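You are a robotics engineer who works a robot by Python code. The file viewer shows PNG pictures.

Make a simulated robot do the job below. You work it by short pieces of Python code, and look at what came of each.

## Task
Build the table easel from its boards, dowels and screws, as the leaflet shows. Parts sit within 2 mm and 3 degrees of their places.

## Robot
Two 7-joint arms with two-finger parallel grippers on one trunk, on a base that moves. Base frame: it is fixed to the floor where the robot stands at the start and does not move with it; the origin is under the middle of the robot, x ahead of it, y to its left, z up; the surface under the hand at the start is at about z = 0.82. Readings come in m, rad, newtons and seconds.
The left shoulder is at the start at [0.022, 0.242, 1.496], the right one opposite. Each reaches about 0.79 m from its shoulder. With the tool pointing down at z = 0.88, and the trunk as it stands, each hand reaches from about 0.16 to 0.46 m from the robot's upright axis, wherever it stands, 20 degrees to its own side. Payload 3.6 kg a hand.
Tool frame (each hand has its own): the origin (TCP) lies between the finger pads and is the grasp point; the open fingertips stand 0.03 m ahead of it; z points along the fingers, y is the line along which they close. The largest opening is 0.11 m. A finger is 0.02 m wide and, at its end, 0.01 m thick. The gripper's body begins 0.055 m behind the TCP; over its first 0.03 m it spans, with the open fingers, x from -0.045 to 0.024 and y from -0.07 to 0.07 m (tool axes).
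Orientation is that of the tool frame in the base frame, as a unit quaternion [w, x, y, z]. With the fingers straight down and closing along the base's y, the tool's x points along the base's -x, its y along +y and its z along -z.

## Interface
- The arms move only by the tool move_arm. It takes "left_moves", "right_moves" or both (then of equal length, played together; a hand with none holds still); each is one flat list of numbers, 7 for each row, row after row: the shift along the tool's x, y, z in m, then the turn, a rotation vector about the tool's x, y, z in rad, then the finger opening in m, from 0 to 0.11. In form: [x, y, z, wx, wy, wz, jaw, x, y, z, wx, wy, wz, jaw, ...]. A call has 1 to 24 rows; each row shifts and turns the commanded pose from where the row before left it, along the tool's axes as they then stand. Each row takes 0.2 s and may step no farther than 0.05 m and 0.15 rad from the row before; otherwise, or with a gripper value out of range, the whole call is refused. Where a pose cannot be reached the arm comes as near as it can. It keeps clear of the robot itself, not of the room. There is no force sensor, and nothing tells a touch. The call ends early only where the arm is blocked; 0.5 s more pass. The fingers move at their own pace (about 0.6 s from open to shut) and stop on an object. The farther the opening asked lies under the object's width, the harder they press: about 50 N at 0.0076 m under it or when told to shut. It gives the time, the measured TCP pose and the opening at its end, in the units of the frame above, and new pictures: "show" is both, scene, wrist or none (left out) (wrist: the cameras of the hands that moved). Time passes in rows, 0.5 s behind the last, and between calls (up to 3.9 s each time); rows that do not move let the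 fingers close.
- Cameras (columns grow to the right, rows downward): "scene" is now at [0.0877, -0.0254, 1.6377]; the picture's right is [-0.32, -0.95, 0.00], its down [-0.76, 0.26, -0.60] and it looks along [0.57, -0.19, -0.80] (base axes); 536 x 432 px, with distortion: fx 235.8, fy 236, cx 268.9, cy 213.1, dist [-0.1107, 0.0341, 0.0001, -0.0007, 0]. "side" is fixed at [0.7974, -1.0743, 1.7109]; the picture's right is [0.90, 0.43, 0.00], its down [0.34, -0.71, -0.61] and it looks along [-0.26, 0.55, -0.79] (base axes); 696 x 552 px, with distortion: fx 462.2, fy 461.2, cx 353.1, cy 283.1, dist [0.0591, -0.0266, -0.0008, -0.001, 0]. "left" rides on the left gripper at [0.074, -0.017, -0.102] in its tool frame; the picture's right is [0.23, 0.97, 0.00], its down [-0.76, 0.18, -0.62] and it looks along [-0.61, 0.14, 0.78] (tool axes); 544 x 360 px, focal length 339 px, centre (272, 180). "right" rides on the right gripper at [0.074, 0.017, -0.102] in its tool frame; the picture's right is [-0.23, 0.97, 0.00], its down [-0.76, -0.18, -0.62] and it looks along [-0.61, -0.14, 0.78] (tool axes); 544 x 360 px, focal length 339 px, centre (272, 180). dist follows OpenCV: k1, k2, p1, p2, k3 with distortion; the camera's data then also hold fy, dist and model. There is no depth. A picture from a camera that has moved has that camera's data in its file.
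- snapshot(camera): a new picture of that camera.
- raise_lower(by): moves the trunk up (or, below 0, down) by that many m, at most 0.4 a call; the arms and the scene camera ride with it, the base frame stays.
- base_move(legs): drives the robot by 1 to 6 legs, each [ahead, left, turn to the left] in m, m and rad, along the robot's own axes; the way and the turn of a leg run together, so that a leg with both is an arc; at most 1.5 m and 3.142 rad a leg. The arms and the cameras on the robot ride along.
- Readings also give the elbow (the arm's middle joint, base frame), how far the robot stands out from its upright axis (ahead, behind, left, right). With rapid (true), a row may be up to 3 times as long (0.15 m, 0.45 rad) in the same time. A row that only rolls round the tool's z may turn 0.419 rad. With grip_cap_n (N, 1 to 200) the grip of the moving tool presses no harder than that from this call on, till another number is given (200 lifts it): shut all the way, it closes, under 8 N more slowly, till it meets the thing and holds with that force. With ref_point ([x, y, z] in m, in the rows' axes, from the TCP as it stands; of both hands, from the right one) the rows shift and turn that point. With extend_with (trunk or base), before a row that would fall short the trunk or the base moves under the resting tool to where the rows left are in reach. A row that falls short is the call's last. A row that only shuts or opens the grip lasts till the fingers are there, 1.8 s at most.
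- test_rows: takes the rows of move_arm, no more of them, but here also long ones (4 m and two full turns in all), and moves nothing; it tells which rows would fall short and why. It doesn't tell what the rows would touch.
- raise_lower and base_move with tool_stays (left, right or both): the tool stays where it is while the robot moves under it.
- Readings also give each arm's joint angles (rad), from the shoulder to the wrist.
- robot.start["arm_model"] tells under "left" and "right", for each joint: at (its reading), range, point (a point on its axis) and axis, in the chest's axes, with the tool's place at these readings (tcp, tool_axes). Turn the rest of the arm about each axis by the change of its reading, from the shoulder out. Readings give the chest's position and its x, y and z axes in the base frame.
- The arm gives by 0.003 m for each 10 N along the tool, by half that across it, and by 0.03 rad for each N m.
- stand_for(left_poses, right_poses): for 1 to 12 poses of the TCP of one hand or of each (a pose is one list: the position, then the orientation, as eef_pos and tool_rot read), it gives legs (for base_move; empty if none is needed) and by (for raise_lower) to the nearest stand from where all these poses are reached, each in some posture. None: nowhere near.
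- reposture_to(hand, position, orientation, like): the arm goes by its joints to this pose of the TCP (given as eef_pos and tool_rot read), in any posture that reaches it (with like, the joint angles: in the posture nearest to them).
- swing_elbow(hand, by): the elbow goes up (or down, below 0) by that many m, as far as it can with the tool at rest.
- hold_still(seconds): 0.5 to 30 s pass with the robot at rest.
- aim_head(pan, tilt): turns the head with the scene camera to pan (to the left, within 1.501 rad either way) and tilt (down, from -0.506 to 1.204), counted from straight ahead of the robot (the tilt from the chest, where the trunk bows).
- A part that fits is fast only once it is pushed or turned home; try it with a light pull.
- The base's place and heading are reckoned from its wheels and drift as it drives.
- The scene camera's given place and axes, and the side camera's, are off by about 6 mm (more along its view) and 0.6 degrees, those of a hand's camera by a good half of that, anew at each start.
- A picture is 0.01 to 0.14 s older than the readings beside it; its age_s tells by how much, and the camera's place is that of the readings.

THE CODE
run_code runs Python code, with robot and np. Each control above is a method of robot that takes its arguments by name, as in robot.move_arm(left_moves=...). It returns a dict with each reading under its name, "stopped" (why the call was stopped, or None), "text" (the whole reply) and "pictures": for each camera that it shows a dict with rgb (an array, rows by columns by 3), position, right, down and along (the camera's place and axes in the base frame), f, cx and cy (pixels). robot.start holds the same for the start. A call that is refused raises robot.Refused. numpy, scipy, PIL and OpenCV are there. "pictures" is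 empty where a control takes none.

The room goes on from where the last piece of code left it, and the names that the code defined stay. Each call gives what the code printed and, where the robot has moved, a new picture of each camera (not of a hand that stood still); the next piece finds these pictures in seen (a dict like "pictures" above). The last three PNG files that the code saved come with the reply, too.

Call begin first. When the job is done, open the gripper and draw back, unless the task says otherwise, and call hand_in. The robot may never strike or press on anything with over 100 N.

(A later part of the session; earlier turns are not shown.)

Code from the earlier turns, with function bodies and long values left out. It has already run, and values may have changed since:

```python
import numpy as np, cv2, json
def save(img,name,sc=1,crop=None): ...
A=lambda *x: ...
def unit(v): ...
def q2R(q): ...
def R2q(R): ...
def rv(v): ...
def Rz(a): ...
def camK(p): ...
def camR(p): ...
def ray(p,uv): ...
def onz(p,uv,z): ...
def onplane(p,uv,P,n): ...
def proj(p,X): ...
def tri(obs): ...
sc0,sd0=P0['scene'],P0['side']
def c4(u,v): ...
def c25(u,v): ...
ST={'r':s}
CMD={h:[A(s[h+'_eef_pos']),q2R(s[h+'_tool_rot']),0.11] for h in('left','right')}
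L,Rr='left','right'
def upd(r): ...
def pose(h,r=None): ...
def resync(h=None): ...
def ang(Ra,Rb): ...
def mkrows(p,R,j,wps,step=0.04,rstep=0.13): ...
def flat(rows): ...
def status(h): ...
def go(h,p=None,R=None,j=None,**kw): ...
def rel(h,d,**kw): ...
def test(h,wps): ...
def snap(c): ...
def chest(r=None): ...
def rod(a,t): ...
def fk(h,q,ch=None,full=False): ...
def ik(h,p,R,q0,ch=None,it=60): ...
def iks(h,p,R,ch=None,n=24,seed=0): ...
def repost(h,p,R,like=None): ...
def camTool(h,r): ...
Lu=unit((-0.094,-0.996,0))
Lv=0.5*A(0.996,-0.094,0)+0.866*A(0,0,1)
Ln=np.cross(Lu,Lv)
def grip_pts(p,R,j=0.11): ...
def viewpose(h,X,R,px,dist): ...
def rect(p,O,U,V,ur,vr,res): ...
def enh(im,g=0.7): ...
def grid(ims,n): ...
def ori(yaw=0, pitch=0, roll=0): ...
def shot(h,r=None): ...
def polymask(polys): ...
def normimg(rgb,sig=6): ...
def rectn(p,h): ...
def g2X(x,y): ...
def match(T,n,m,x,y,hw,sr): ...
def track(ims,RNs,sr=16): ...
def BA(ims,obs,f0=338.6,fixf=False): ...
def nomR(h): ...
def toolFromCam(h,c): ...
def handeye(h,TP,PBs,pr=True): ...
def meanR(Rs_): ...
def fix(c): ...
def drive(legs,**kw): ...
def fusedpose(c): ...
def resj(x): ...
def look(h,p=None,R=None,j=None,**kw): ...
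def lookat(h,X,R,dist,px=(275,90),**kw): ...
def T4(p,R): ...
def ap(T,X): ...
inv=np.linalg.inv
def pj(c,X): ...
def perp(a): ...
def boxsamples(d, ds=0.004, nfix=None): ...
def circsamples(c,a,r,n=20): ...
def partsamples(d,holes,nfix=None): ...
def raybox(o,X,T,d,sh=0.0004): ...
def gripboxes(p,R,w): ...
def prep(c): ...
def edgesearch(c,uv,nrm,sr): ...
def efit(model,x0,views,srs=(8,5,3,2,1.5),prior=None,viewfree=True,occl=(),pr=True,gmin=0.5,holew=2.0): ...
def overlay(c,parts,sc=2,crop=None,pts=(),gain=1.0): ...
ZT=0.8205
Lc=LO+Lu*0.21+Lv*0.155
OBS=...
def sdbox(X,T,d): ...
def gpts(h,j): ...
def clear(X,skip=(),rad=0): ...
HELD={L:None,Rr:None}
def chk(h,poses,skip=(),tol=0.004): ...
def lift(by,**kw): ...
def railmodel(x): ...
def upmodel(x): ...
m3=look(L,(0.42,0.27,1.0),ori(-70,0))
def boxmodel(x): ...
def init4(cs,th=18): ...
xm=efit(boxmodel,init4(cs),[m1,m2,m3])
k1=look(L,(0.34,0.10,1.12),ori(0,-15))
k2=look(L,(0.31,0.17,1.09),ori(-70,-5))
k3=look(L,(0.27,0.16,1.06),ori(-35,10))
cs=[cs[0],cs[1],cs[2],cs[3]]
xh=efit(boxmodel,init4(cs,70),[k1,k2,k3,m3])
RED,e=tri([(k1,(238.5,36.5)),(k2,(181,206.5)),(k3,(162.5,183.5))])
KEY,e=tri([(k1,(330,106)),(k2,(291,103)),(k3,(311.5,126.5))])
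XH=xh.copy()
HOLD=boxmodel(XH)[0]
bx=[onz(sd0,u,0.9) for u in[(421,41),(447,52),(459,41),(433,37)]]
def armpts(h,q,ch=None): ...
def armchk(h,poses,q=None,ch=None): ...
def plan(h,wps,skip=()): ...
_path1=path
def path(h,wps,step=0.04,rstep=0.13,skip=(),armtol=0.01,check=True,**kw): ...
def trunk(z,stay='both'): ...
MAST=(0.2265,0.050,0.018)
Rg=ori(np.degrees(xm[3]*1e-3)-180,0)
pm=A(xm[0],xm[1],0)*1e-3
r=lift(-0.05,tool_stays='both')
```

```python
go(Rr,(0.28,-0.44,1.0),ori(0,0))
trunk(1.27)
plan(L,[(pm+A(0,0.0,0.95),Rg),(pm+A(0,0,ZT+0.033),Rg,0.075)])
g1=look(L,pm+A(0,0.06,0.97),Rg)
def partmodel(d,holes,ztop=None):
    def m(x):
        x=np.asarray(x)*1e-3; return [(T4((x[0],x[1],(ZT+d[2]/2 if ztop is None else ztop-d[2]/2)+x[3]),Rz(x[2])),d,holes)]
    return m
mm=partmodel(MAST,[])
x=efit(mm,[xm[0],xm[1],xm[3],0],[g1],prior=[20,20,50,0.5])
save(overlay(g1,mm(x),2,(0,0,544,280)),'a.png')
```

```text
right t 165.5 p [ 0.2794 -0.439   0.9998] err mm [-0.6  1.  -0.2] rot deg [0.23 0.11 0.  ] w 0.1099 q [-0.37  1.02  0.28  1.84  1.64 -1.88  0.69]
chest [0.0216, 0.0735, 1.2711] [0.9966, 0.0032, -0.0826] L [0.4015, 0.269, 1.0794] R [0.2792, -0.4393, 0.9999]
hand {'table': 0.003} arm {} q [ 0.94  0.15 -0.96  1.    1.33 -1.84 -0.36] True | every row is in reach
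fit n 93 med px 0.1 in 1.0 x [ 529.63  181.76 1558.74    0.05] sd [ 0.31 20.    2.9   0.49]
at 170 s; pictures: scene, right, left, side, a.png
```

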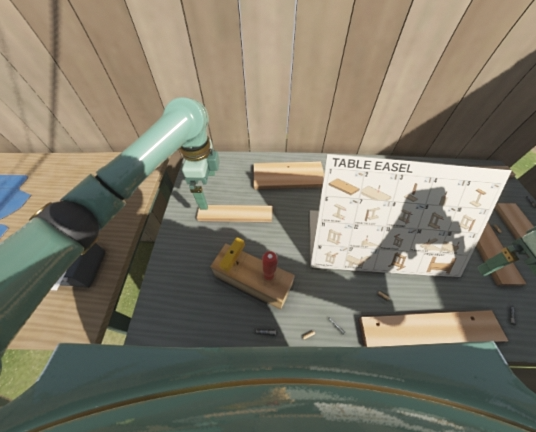

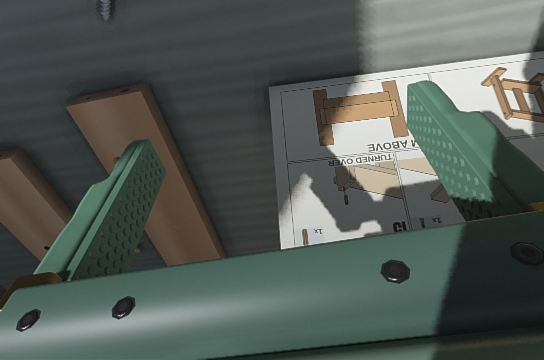

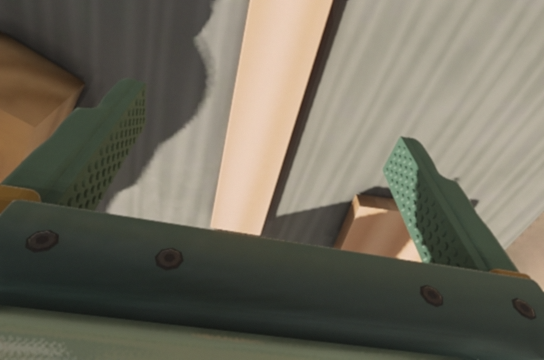

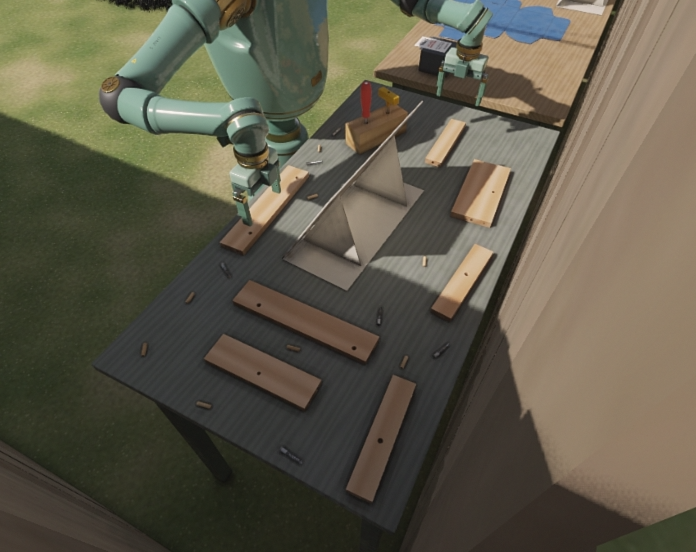

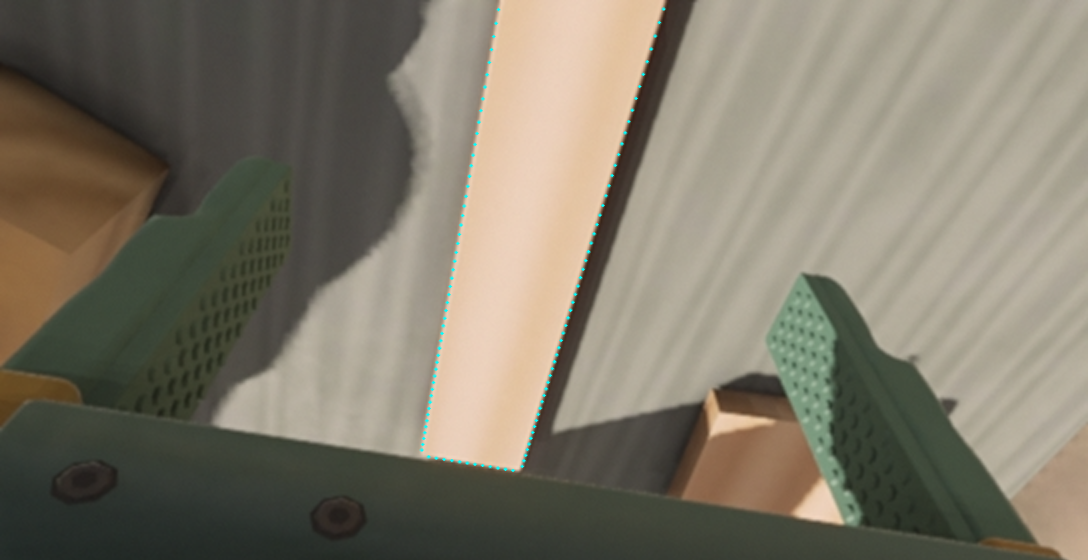

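```python
def jaw(h,j,cap=None,n=1):
    kw={} if cap is None else {'grip_cap_n':cap}
    r=upd(robot.move_arm(**{h+'_moves':[0,0,0,0,0,0,float(j)]*n},**kw)); CMD[h][2]=j
    return r[h+'_width']
def boxpts(T,d,n=5):
    return ap(T,np.array([(x,y,z) for x in np.linspace(-.5,.5,n) for y in(-.5,.5) for z in(-.5,.5)])*d)
WID={L:None,Rr:None}
_chk0=chk
def chk(h,poses,skip=(),tol=0.004):
    return _chk0(h,[(p,R,max(j,WID[h] or 0)) for p,R,j in poses],skip,tol)
pm=A(x[0],x[1],0)*1e-3
path(L,[(pm+A(0,0,0.90),Rg,0.08)],quiet=True)
go(L,pm+A(0,0,ZT+0.0325),step=0.02)
w=jaw(L,0.0,cap=50); print('width',w); WID[L]=w
HELD[L]=boxpts(T4((0,0,0.0235),np.eye(3)),A(MAST))
rel(L,(0,0,0.04),step=0.02)
c=look(L)
Rp=ori(-180,0)
wps=[((0.52,0.26,0.93),Rg),((0.47,0.32,0.93),ori(-150,0)),((0.29,0.335,0.90),Rp)]
plan(L,wps)
```

```text
left t 172.1 p [0.5289 0.1823 0.8528] err mm [-0.7314  0.5417 -0.2   ] rot deg [0.24 0.08 0.21] w 0.0801 q [ 0.94  0.16 -0.97  1.01  1.33 -1.85 -0.34]
width 0.0495
left t 174.6 p [0.5288 0.1826 0.8928] err mm [-0.8314  0.8417 -0.2   ] rot deg [0.24 0.24 0.21] w 0.0495 q [ 0.97  0.19 -0.94  1.13  1.44 -2.01 -0.22]
hand {'holder': 0.029} arm {} q [ 0.34  0.98 -0.76  2.28  1.53 -2.01 -1.5 ] True | every row is in reach
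at 175 s; pictures: scene, left, side
```

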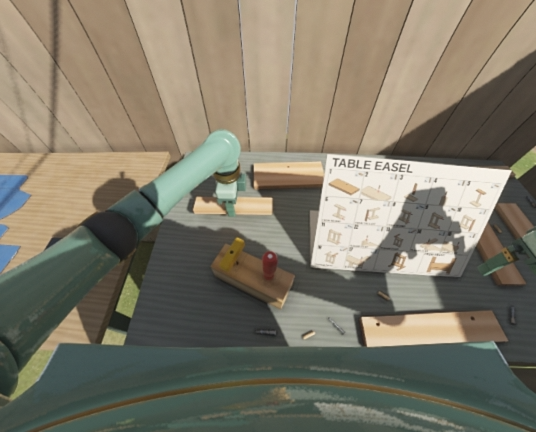

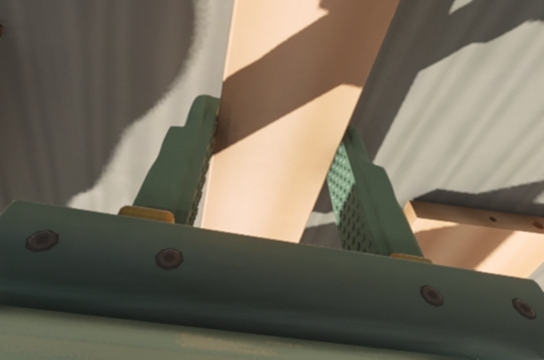

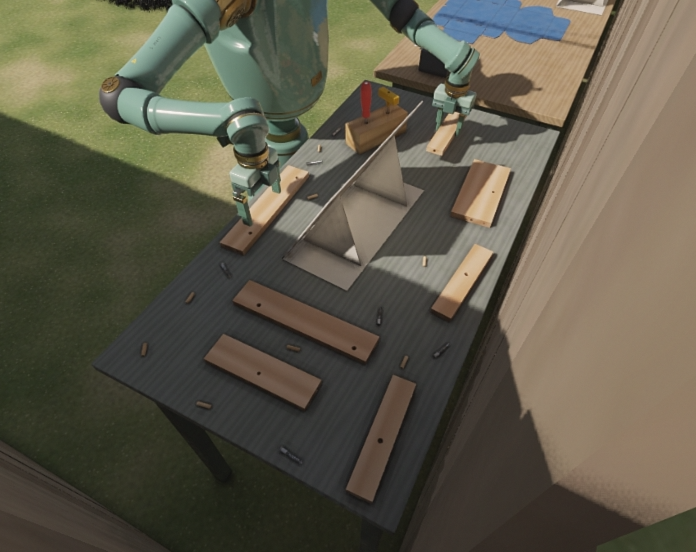

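```python
path(L,wps,quiet=True)
go(L,(0.29,0.335,ZT+0.0327),step=0.015)
jaw(L,0.08); WID[L]=None; HELD[L]=None
rel(L,(0,0,0.08),quiet=True)
go(L,(0.45,0.28,1.0),ori(-70,0),0.11,quiet=True)
wps=[((0.60,0.12,0.98),ori(-30,10)),((0.63,0.02,0.98),ori(-20,20)),((0.64,0.14,0.93),ori(-70,15))]
plan(L,wps)
```

```text
left t 180.2 p [0.2882 0.3364 0.8537] err mm [-1.8  1.4  0.5] rot deg [0.34 0.34 0.34] w 0.0495 q [ 0.24  0.9  -0.74  2.16  1.36 -1.92 -1.63]
hand {} arm {} q [ 1.36 -0.17 -0.84  0.11  1.39 -1.43 -0.62] False | left hand would fall short: row 3 (row 3: the arm is stretched; short by 0.034 m and 0.227 rad; the last pose is in reach with the trunk moved by -0.15 m; with extend_with the robot looks for a place from which the rows are in reach)
at 186 s; pictures: scene, left, side
```

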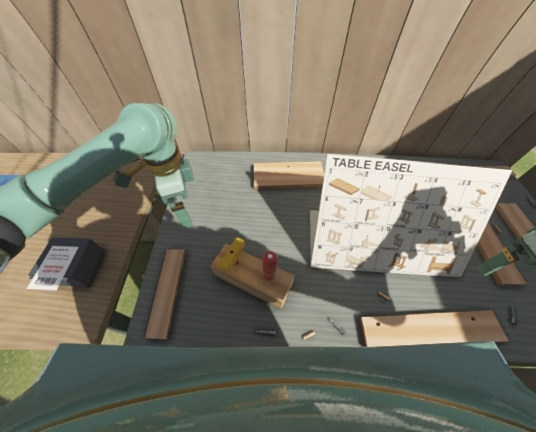

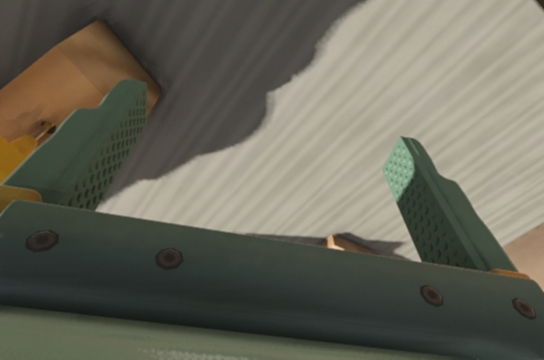

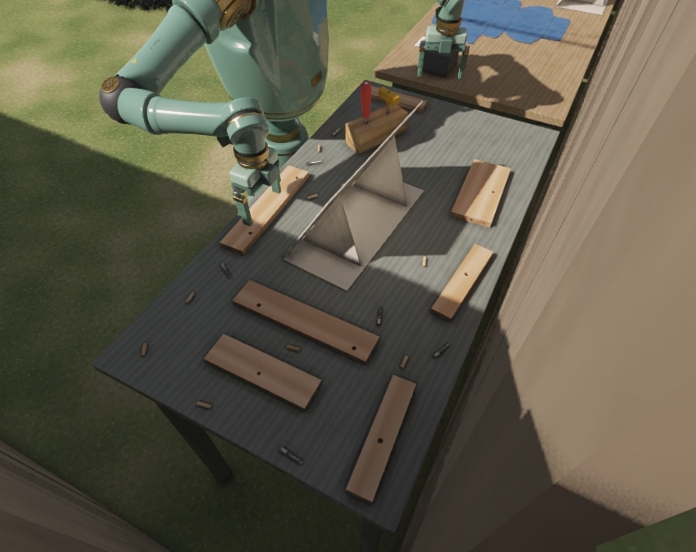

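```python
def baseT(b=None):
    b=ST['r']['robot x, y, heading'] if b is None else b; return T4((b[0],b[1],0),Rz(b[2]))
_drive0=drive
def drive(legs,stay=None,tol=0.02):
    T=baseT(); T0=T.copy(); Ts=[]
    for a,l,t in legs:
        for k in range(10):
            T=T@T4((0,0,0),Rz(t/20))@T4((a/10,l/10,0),np.eye(3))@T4((0,0,0),Rz(t/20)); Ts.append(T@inv(T0))
    for h in(L,Rr):
        if stay in(h,'both'): continue
        p,R,j=CMD[h]; bad,w=chk(h,[(ap(D,p),D[:3,:3]@R,j) for D in Ts],tol=tol)
        X=armpts(h,ST['r'][h+'_joint angles'])
        for D in Ts:
            for k,v in clear(ap(D,X),rad=0.05).items():
                if v<tol: bad['arm '+k]=round(v,3)
        if bad: raise RuntimeError('drive clearance %s %s'%(h,bad))
    return _drive0(legs,**({'tool_stays':stay} if stay else {}))
go(L,(0.56,0.24,1.0),ori(-60,0),quiet=True)
r=drive([[0,0,-0.785]],stay=L); print(r['text'])
wps=[((0.64,0.10,0.99),ori(-30,0)),((0.67,0.02,1.0),ori(-20,0)),((0.70,0.14,0.95),ori(-90,10)),((0.70,0.06,0.86),ori(-90,10))]
plan(L,wps)
```

```text
base [-0.0053, 0.0716, -0.779] L [0.5591, 0.2436, 1.0024] R [-0.1649, -0.4933, 0.9998]
time: 193.5
left_eef_pos: [0.5591, 0.2436, 1.0024]
left_tool_rot: [-0.003, 0.499, 0.867, 0.002]
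left_width: 0.1095
left_joint angles: [0.62, 1.855, -1.004, 2.019, 1.955, -1.258, 0.318]
left_elbow: [0.3994, 0.4405, 1.3313]
right_eef_pos: [-0.1649, -0.4933, 0.9998]
right_tool_rot: [0.0, 0.381, 0.925, 0.001]
right_width: 0.1099
right_joint angles: [-0.576, 1.138, 0.682, 2.028, 1.969, -2.094, 0.881]
right_elbow: [-0.3836, -0.3027, 1.1603]
trunk travel left (down, up): [-0.382, 0.381]
robot x, y, heading: [-0.0053, 0.0716, -0.779]
stands out: [0.345, 0.313, 0.609, 0.599]
chest position: [0.0135, 0.0499, 1.2689]
chest axes: [[0.7095, -0.6997, -0.0841], [0.7022, 0.712, -0.0001], [0.0599, -0.059, 0.9965]]
head pan, tilt: [0.002, 0.951]
hand {'table': 0.008} arm {} q [ 0.77  0.81 -0.61  0.94  1.59 -1.56 -0.47] True | every row is in reach
at 194 s; pictures: scene, right, left, side
```

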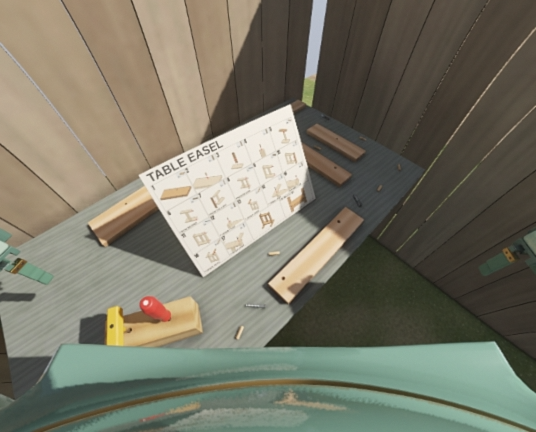

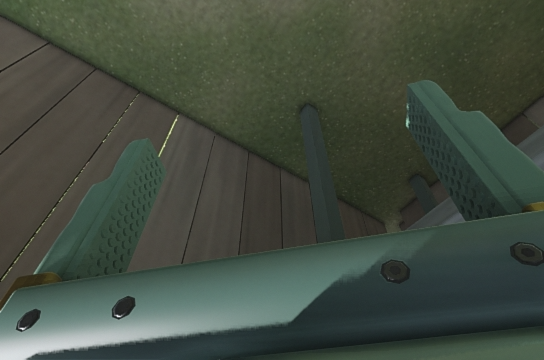

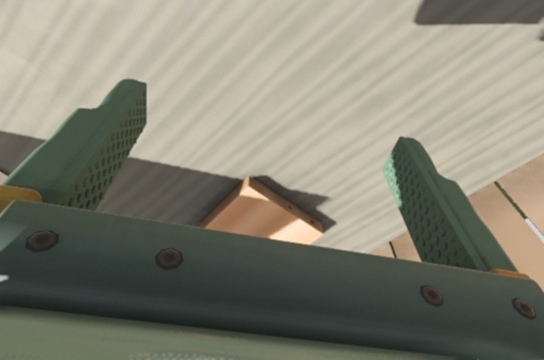

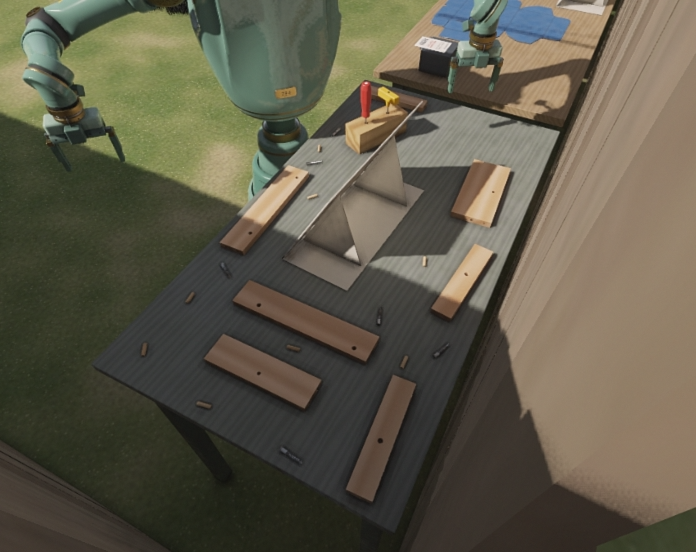

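```python
CMD[L][2]=0.11
E=[look(L,(0.66,0.09,0.99),ori(-30,0)),look(L,(0.68,0.02,1.02),ori(-15,-3)),look(L,(0.70,0.15,0.94),ori(-90,10))]
save(grid([c['rgb'][:270] for c in E],1),'a.png',1.5)
print([onz(sd0,c25(*u),0.8385) for u in[(928,378),(988,250),(1076,270),(1027,402)]])
```

```text
[array([ 0.6391, -0.1286,  0.8385]), array([0.6339, 0.1111, 0.8385]), array([0.7373, 0.1181, 0.8385]), array([ 0.745 , -0.1191,  0.8385])]
at 201 s; pictures: scene, left, side, a.png
```

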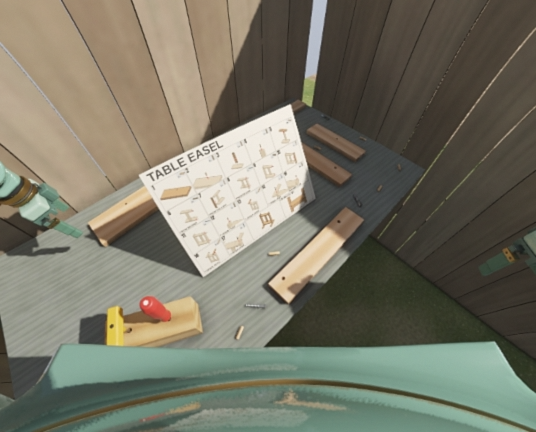

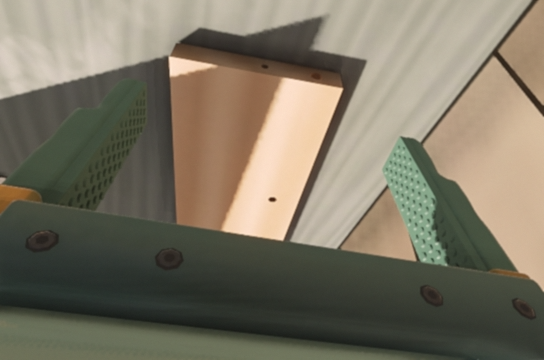

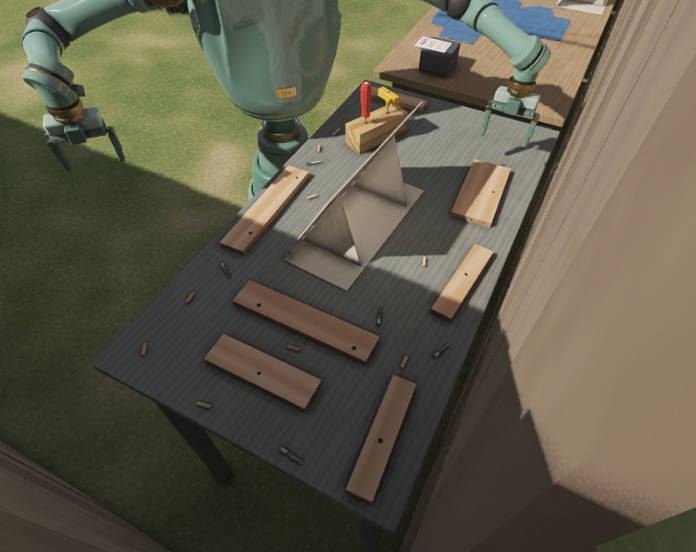

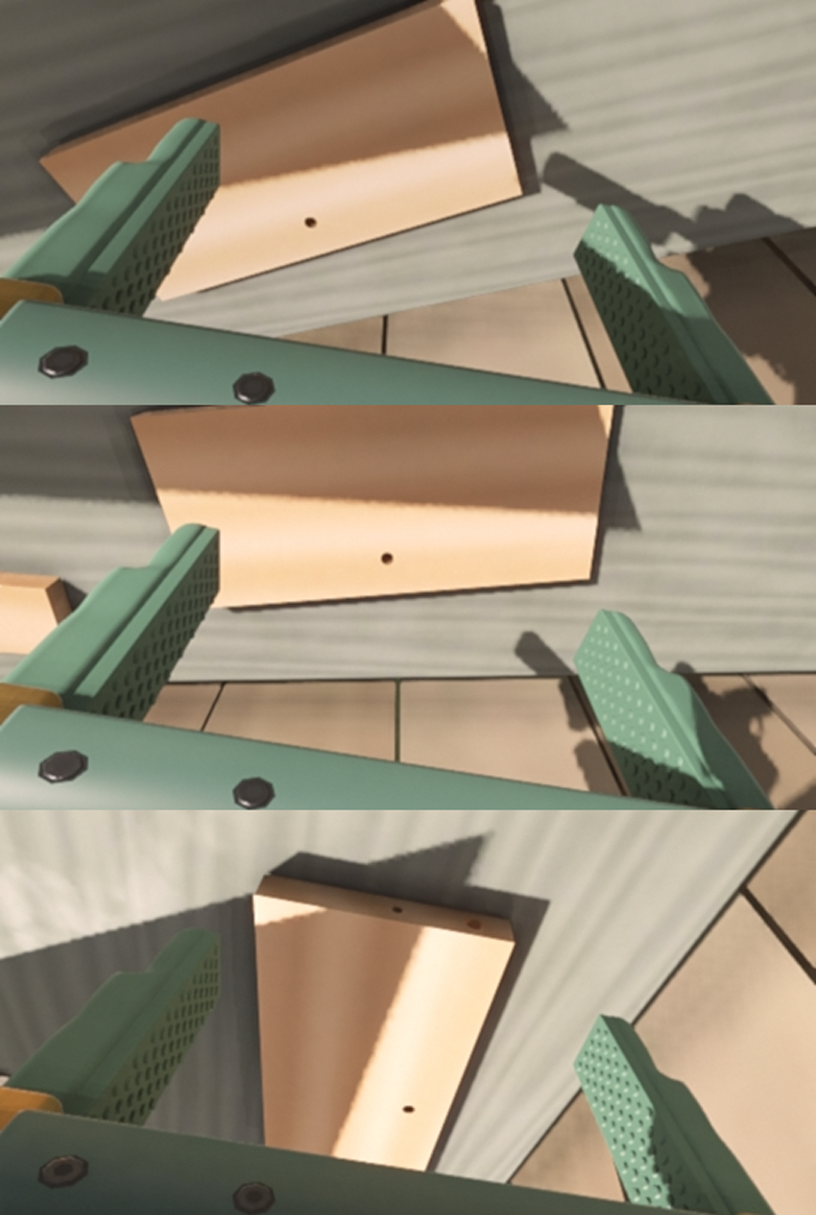

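```python
a=onz(E[2],(169,57),0.8385); b=onz(E[2],(343,87),0.8385); c_=onz(E[0],(27,107),0.8385); d_=onz(E[0],(108,200),0.8385); print(a,b,c_,d_,onz(E[0],(206.5,148),0.8385))
def ledgemodel(x):
    x=np.asarray(x)*1e-3; Ln_,W,Th=x[4:7]
    hs=[((x[10],W/2-x[7],Th/2),(0,0,1),0.0037),((-Ln_/2,W/2-x[8],0),(-1,0,0),0.0037),((-Ln_/2,W/2-x[9],0),(-1,0,0),0.0022)]
    return [(T4((x[0],x[1],x[2]-Th/2),Rz(x[3])),(Ln_,W,Th),hs)]
cc=(a+b+c_+d_)/4; dd=(c_+d_-a-b)
xl=efit(ledgemodel,[cc[0]*1e3,cc[1]*1e3,838.5,np.arctan2(dd[1],dd[0])*1e3,244,107,18,23,17,51,0],E,prior=[20,20,0.5,50,5,5,0.3,3,3,3,3])
save(grid([overlay(c,ledgemodel(xl),1.3,(0,0,544,270)) for c in E],2),'a.png')
```

```text
[0.6359 0.1226 0.8385] [0.7448 0.1288 0.8385] [ 0.6482 -0.12    0.8385] [ 0.7566 -0.116   0.8385] [0.7281 0.0046 0.8385]
fit n 512 med px 0.1 in 0.93 x [  696.02     4.07   838.91 -1524.69   244.39   109.43    17.87    22.8     17.32    51.29    -0.18] sd [0.31 0.4  0.41 1.52 0.57 0.27 0.27 0.3  0.6  0.44 0.4 ]
at 201 s; pictures: a.png
```

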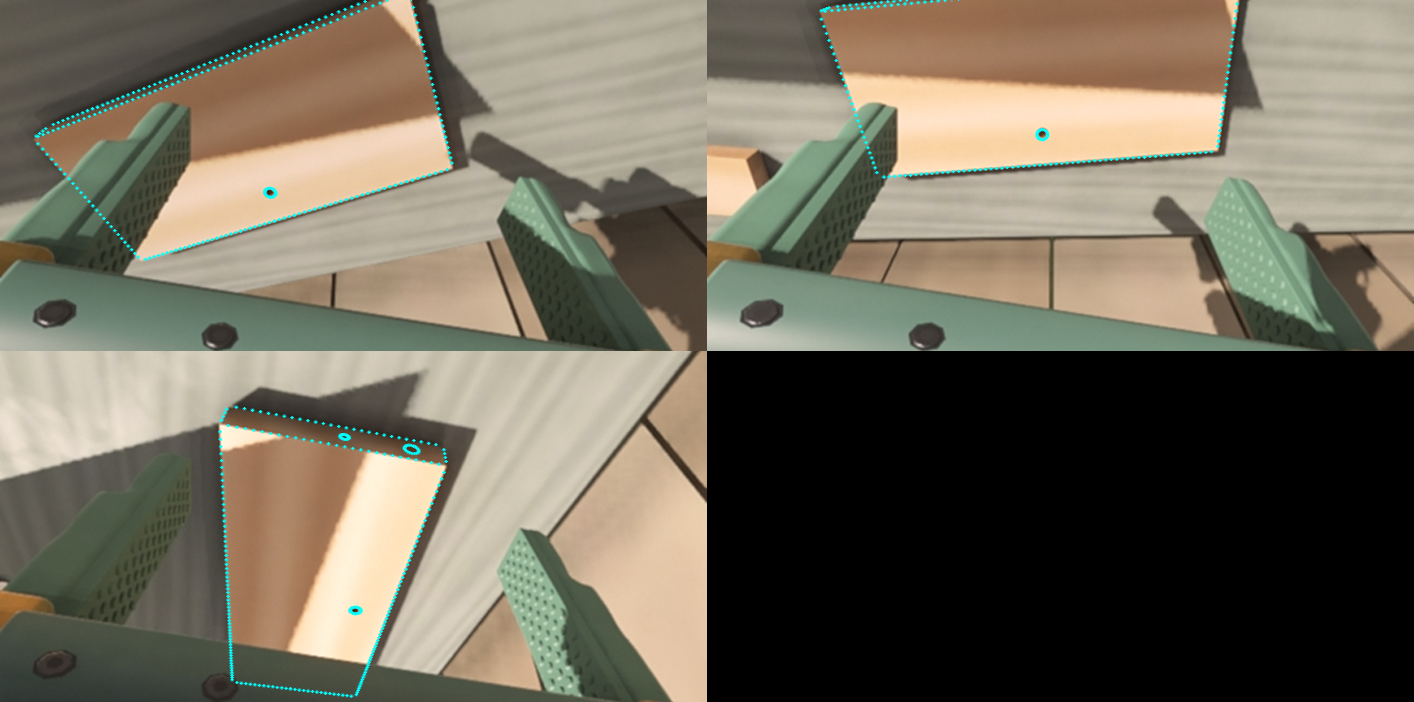

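```python
LEDGE=(0.244,0.109,0.018)
pl=A(xl[0],xl[1],0)*1e-3; Rd=ori(np.degrees(xl[3]*1e-3)+90,0)
wps=[(pl+A(0,0.03,0.93),Rd,0.09),(pl+A(0,0.01,0.875),Rd,0.09)]
plan(L,wps); path(L,wps)
for z in(0.870,0.868,0.866):
    go(L,pl+A(0,0.01,z),step=0.003)
d0=look(L)
go(L,pl+A(0,0.11,0.866),step=0.012)
d1=look(L)
save(grid([d0['rgb'][:270],d1['rgb'][:270]],2),'a.png',1.2)
```

```text
hand {'table': 0.024} arm {} q [ 0.97  0.69 -0.8   0.83  1.53 -1.71  1.33] True | every row is in reach
left t 204.2 p [0.6966 0.0139 0.8727] err mm [ 0.5768 -0.168  -2.3   ] rot deg [-0.23 -0.01 -0.01] w 0.0894 q [ 0.96  0.69 -0.8   0.84  1.53 -1.71  1.34]
left t 205.0 p [0.6951 0.0135 0.869 ] err mm [-0.9232 -0.568  -1.    ] rot deg [ 0.    0.   -0.01] w 0.0894 q [ 0.96  0.68 -0.8   0.83  1.52 -1.7   1.32]
left t 205.5 p [0.6956 0.013  0.8679] err mm [-0.4232 -1.068  -0.1   ] rot deg [ 0.    0.   -0.01] w 0.0895 q [ 0.96  0.68 -0.8   0.82  1.52 -1.69  1.31]
left t 206.0 p [0.6956 0.0129 0.8678] err mm [-0.4232 -1.168   1.8   ] rot deg [ 0.12 -0.11 -0.01] w 0.0895 q [ 0.96  0.67 -0.8   0.81  1.51 -1.69  1.31]
left t 208.6 p [0.6948 0.1105 0.8672] err mm [-1.2232 -3.568   1.2   ] rot deg [-0.11 -0.   -0.01] w 0.0889 q [ 0.76  0.93 -0.73  1.04  1.62 -1.66  1.26]
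at 209 s; pictures: scene, left, side, a.png
```

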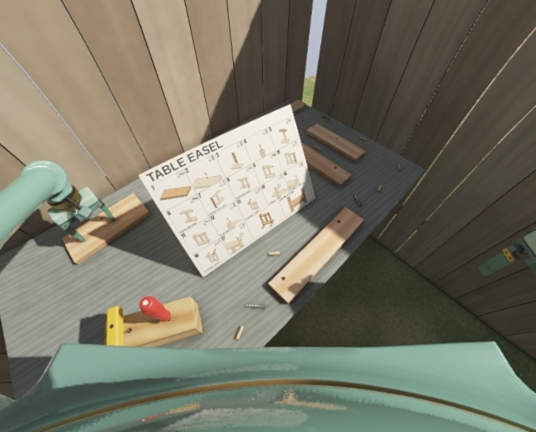

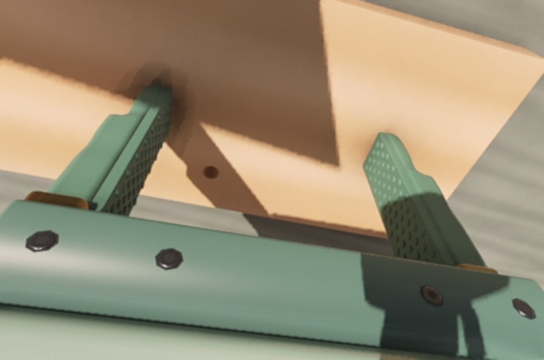

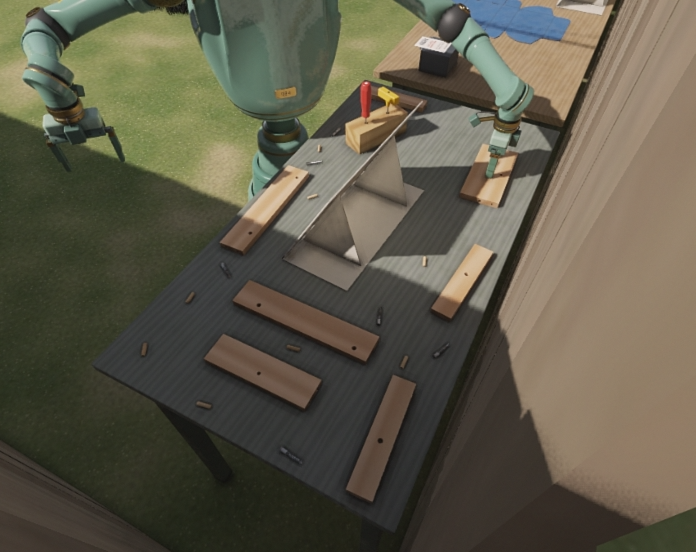

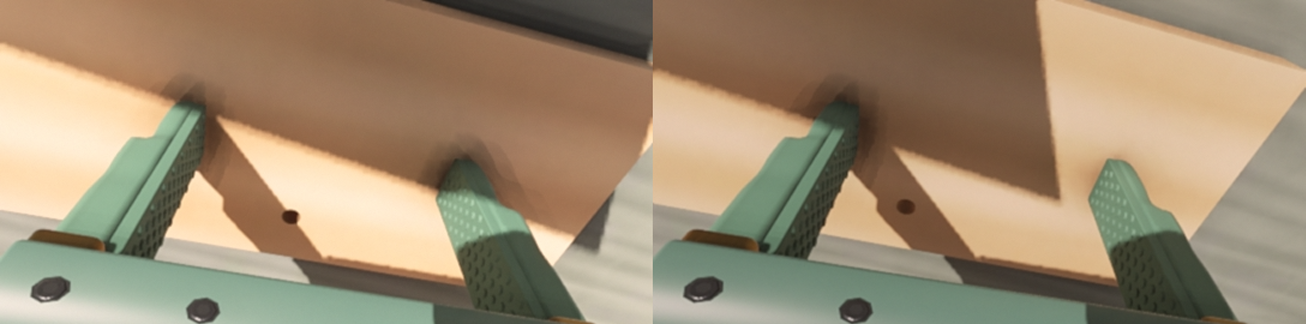

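```python
RH,RP=0.0037,0.0022
LEDGEH=[((0,0.0545-0.023,0.009),(0,0,1),RH),((-0.122,0.0545-0.017,0),(-1,0,0),RH),((-0.122,0.0545-0.051,0),(-1,0,0),RP),((0.122,0.0545-0.017,0),(1,0,0),RP),((0.122,0.0545-0.051,0),(1,0,0),RH)]
lm=partmodel(LEDGE,LEDGEH)
hh=onz(d1,(210.5,172),0.8385); print(hh)
x=efit(lm,[hh[0]*1e3-31.5,hh[1]*1e3-1.5,xl[3],0],[d1],prior=[20,20,100,0.5])
pl=A(x[0],x[1],0)*1e-3
path(L,[(CMD[L][0]+A(0,0,0.01),None),(pl+A(0,0,0.876),None)],quiet=True)
go(L,pl+A(0,0,0.864),step=0.004)
wps=[((0.64,0.19,0.864),Rd),((0.48,0.26,0.864),ori(0,0))]
plan(L,wps)
path(L,wps,step=0.012)
rel(L,(0,0,0.08),step=0.02)
d1=look(L,(0.47,0.26,1.02),ori(0,-5))
```

```text
[0.7259 0.0876 0.8385]
fit n 77 med px 0.12 in 1.0 x [  694.45    86.63 -1539.81    -0.03] sd [0.21 0.17 3.33 0.23]
left t 210.7 p [0.6942 0.085  0.8683] err mm [-0.2513 -1.6254  4.3   ] rot deg [ 0.   -0.11  0.11] w 0.0895 q [ 0.81  0.87 -0.74  1.    1.59 -1.68  1.3 ]
hand {'table': 0.013} arm {} q [-0.01  1.72 -0.9   2.06  1.33 -0.75  1.61] True | every row is in reach
left t 216.3 p [0.4795 0.2577 0.8683] err mm [-0.5 -2.3  4.3] rot deg [ 0.   -0.46 -0.11] w 0.0894 q [ 0.02  1.73 -0.91  2.08  1.32 -0.76  1.63]
left t 217.5 p [0.4783 0.2593 0.9437] err mm [-1.7 -0.7 -0.3] rot deg [-0.11 -0.23 -0.11] w 0.0899 q [ 0.06  2.   -0.91  2.24  1.51 -0.68  1.54]
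at 219 s; pictures: scene, left, side
```

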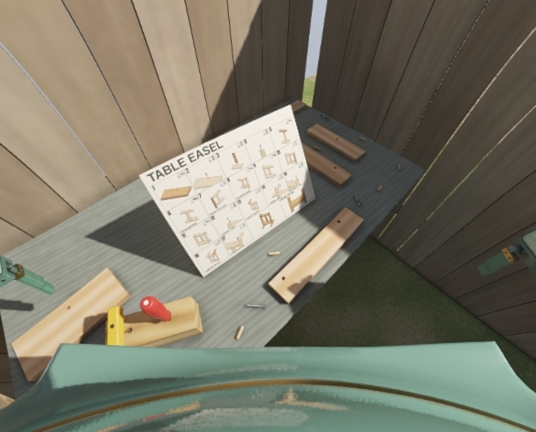

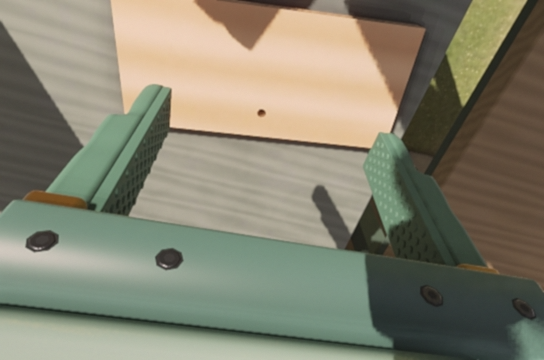

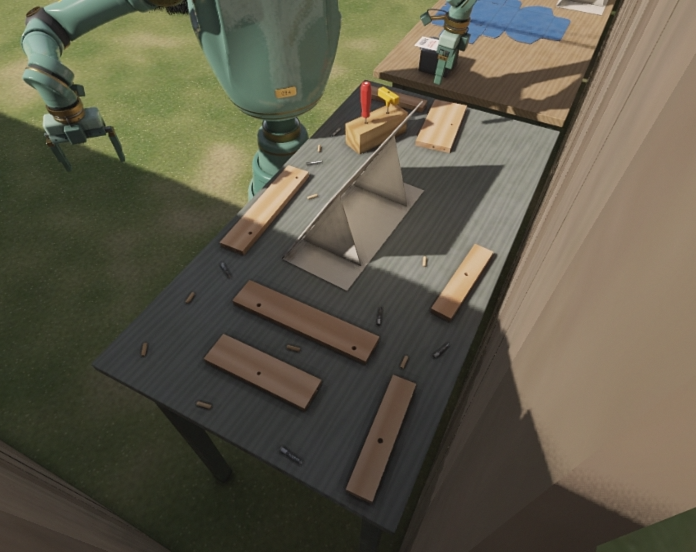

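```python
go(L,(0.50,0.24,1.04),ori(0,0),quiet=True)
b=ST['r']['robot x, y, heading']
drive([[0,0,-b[2]]],stay=L)
trunk(1.35)
CMD[L][2]=0.09
def topview(c,X,z,half=0.04,res=0.0002):
    # picture of the plane z: up is +x, left is +y
    return rect(c,A(X[0],X[1],z),A(0,-1,0),A(1,0,0),(-half,half),(-half,half),res)
def tv2X(X,z,uv,half=0.04,res=0.0002): return A(X[0]+half-uv[1]*res,X[1]+half-uv[0]*res,z)
def finddowel(c,X,half=0.04):
    z=ZT+0.004; im=topview(c,X,z,half); f=im.astype(np.float32)
    ch=cv2.GaussianBlur((f[...,0]-f[...,2])/(f.sum(2)+30),(0,0),1.5)
    bg=np.median(ch); m0=(ch>bg+0.045).astype(np.uint8)
    n,lab,stt,cen=cv2.connectedComponentsWithStats(m0); best=None
    for i in range(1,n):
        if 3500<stt[i,4]<11000:
            d=np.linalg.norm(cen[i]-im.shape[0]/2)
            if best is None or d<best[0]: best=(d,i)
    if best is None: return None,None,im
    m=lab==best[1]; th=(np.median(ch[m])+bg)/2; m=cv2.dilate(m.astype(np.uint8),np.ones((7,7)))&(ch>th)
    ys,xs=np.nonzero(m); C=np.cov(np.c_[xs,ys].T); ev,V=np.linalg.eigh(C); a=V[:,1]
    # refine the axis on the middle part
    for it in range(2):
        t=(np.c_[xs,ys]-[xs.mean(),ys.mean()])@a; s_=(np.c_[xs,ys]-[xs.mean(),ys.mean()])@[-a[1],a[0]]; k=abs(t)<50
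        sl=np.polyfit(t[k],s_[k],1)[0]; a=unit(a+sl*A(-a[1],a[0]))
    P=tv2X(X,z,(xs.mean(),ys.mean()),half); ax=A(-a[1],-a[0],0)
    for s_ in(-1,1): cv2.circle(im,(int(xs.mean()+s_*75*a[0]),int(ys.mean()+s_*75*a[1])),3,(0,255,255),-1)
    print('dowel',P,'dir deg',round(np.degrees(np.arctan2(ax[1],ax[0])),1),'len,wid mm',np.round(np.sqrt(12*ev[::-1])*0.2,1))
    return P,ax,im
X=A(0.268,-0.215,ZT)
c=lookat(Rr,X,ori(20,-5),0.20)
P,ax,im=finddowel(c,X); save(im,'a.png')
```

```text
base [-0.0095, 0.0729, -0.123] L [0.4964, 0.2415, 1.0388] R [0.2135, -0.4717, 0.9981]
chest [0.0138, 0.0684, 1.3083] [0.9909, -0.1198, -0.0612] L [0.4986, 0.2407, 1.0368] R [0.2136, -0.471, 0.9987]
dowel [ 0.2752 -0.2188  0.8245] dir deg 52.9 len,wid mm [30.8  8.8]
at 229 s; pictures: scene, right, left, side, a.png
```

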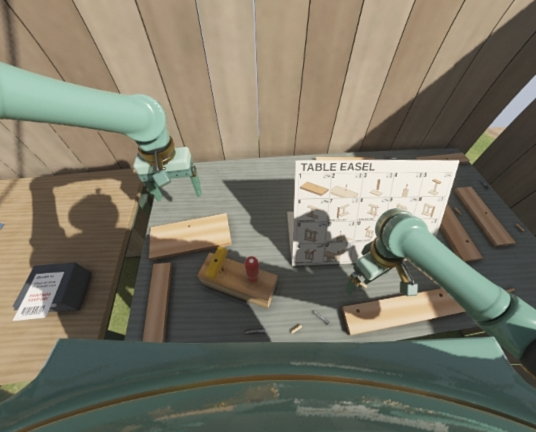

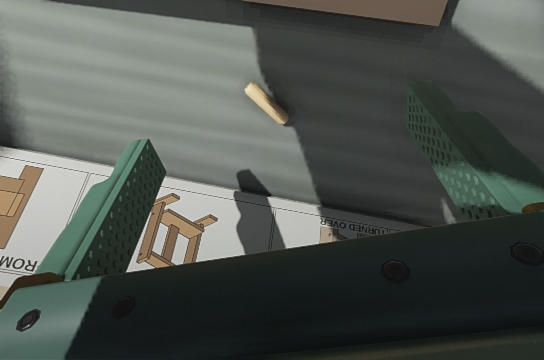

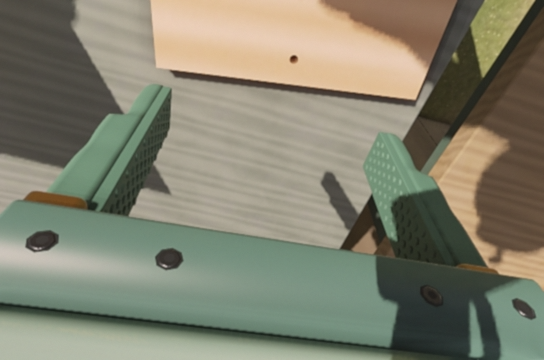

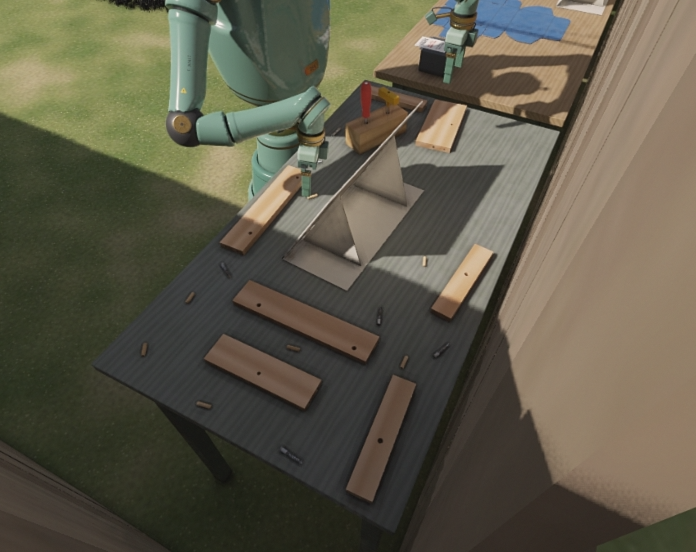

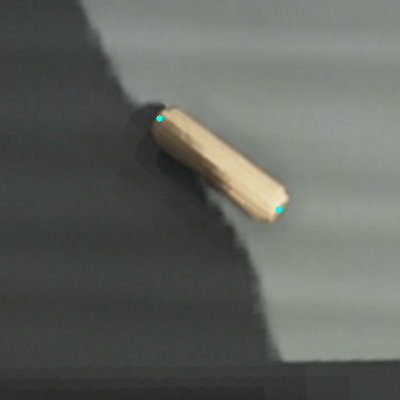

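```python
def upd(r):
    ST['r']=r
    if r.get('stopped'): print('STOPPED:',r['stopped'])
    for l in r.get('text','').split('\n'):
        if any(w in l for w in('reach','short','bump','block','limit')): print('NOTE:',l)
    return r
print(ST['r']['text'])
```

```text
time: 229.4
left_eef_pos: [0.4969, 0.2419, 1.0388]
left_tool_rot: [0.001, -0.004, 1.0, 0.0]
left_width: 0.0899
left_joint angles: [-1.138, 2.56, 0.757, 1.677, 2.175, -1.127, 1.309]
left_elbow: [0.3397, 0.4273, 1.3871]
right_eef_pos: [0.2695, -0.2126, 0.904]
right_tool_rot: [-0.042, -0.175, 0.984, -0.009]
right_width: 0.1099
right_joint angles: [0.248, 0.723, -0.63, 2.084, 1.552, -2.279, 1.162]
right_elbow: [0.0499, -0.3708, 1.0691]
trunk travel left (down, up): [-0.422, 0.341]
robot x, y, heading: [-0.0095, 0.0729, -0.123]
stands out: [0.536, 0.284, 0.475, 0.512]
chest position: [0.0136, 0.0685, 1.3082]
chest axes: [[0.9909, -0.1198, -0.0612], [0.12, 0.9928, 0.0001], [0.0607, -0.0074, 0.9981]]
head pan, tilt: [0.002, 0.951]
at 229 s; pictures: none, as the robot has not moved
```

```python
def swing(h,by):
    r=upd(robot.swing_elbow(hand=h,by=float(by))); print('elbow',r[h+'_elbow']); status(h); return r
swing(L,-0.22)
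```

```text
NOTE: left hand out of reach, approached as far as the arm can: row 1
elbow [0.3397, 0.4273, 1.3871]
left t 229.9 p [0.497  0.242  1.0388] err mm [-1.6  1.3  2. ] rot deg [0. 0. 0.] w 0.0899 q [-1.14  2.56  0.76  1.68  2.17 -1.13  1.31]
at 230 s; pictures: scene, side
```

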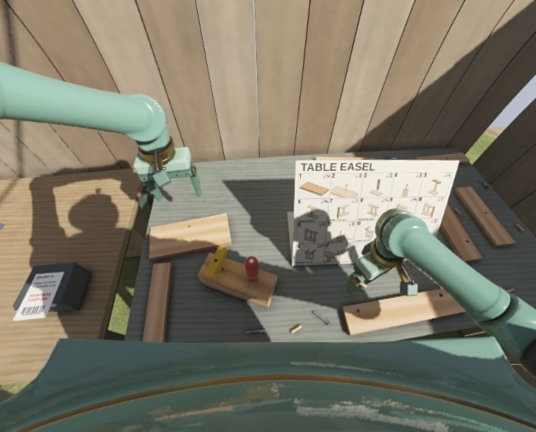

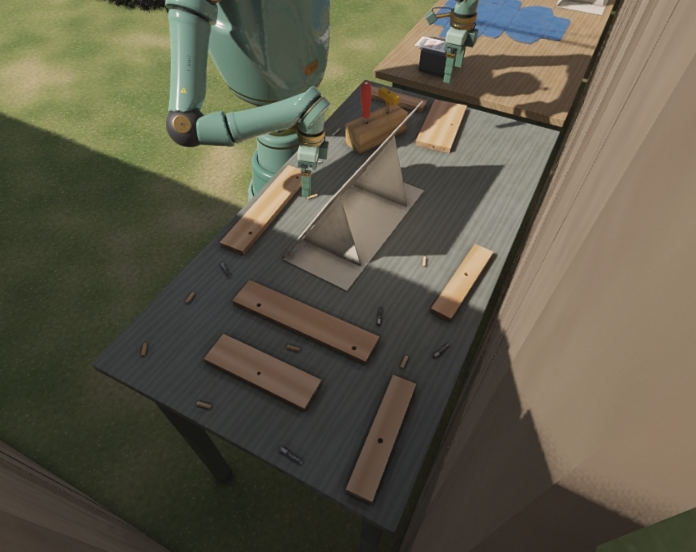

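```python
def simjoint(h,q1,n=25):
    q0=A(ST['r'][h+'_joint angles']); worst={}; P=[]
    for t in np.linspace(0,1,n):
        q=q0+(q1-q0)*t; p,R=fk(h,q); P.append(p)
        for k,v in chk(h,[(p,R,CMD[h][2])])[1].items(): worst[k]=min(worst.get(k,9),v)
        for k,v in clear(armpts(h,q),rad=0.05).items(): worst[k]=min(worst.get(k,9),v)
    P=np.array(P); return {k:round(v,3) for k,v in worst.items() if v<0.15},P.min(0),P.max(0)
print(test(L,[((0.45,0.30,1.15),ori(0,10))]))
for tgt in [(0.45,0.30,1.10)]:
  for q0 in ([0.8,0.7,-0.9,1.6,1.5,-2,1.3],[1.1,1.1,-1.3,1.6,1.8,-1.6,1.3],[0.5,1.2,-0.6,1.6,1.8,-1.6,1.3]):
    q,ok=ik(L,A(tgt),ori(0,10),q0); print(ok,q.round(2),simjoint(L,q))
```

```text
every row is in reach
True [ 0.98  0.96 -0.84  2.08  1.99 -2.26  1.84] ({'holder': 0.149, 'key': 0.127, 'box': 0.123}, array([0.3913, 0.2411, 1.0396]), array([0.51  , 0.5457, 1.1384]))
True [ 1.35  1.07 -1.3   2.08  1.93 -1.92  1.72] ({'holder': 0.149, 'key': 0.127, 'box': 0.12}, array([0.3967, 0.2411, 1.0396]), array([0.5141, 0.5597, 1.1485]))
True [ 0.98  0.96 -0.83  2.08  1.99 -2.27  1.84] ({'holder': 0.149, 'key': 0.127, 'box': 0.123}, array([0.3911, 0.2411, 1.0396]), array([0.5099, 0.5456, 1.1383]))
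at 230 s; pictures: scene, side
```

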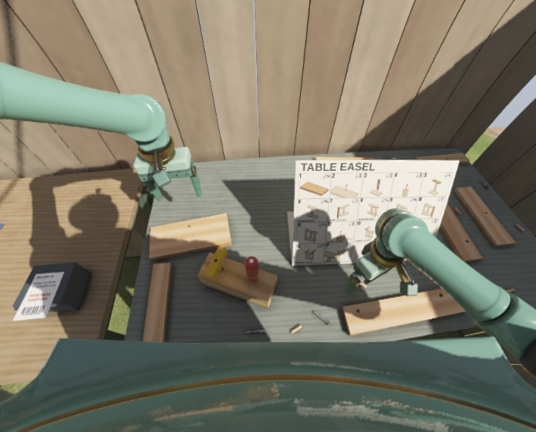

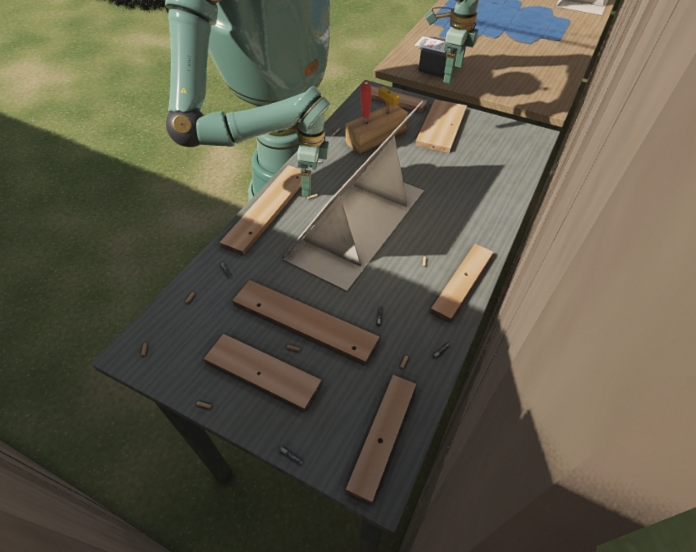

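```python
resync(L)
go(L,(0.47,0.30,1.10),ori(0,10),quiet=True)
repost(L,(0.45,0.30,1.10),ori(0,10),like=[1.1,1.0,-1.0,2.08,1.97,-2.15,1.8])
go(Rr,(0.24,-0.28,0.97),ori(20,0),quiet=True)
b=ST['r']['robot x, y, heading']
drive([[0,0,-b[2]]])
trunk(1.36)
```

```text
left t 234.7 p [0.4506 0.2995 1.0985] err mm [ 0.6 -0.5 -1.5] rot deg [-0.1   0.13 -0.12] w 0.0899 q [ 1.13  1.02 -1.02  2.08  1.96 -2.1   1.78]
base [-0.0049, 0.0733, 0.006] L [0.4186, 0.3546, 1.1002] R [0.2821, -0.2467, 0.9715]
chest [0.0063, 0.0715, 1.3582] [0.9993, 0.0032, -0.0383] L [0.4202, 0.3541, 1.0988] R [0.2819, -0.2463, 0.9711]
at 238 s; pictures: scene, right, left, side
```

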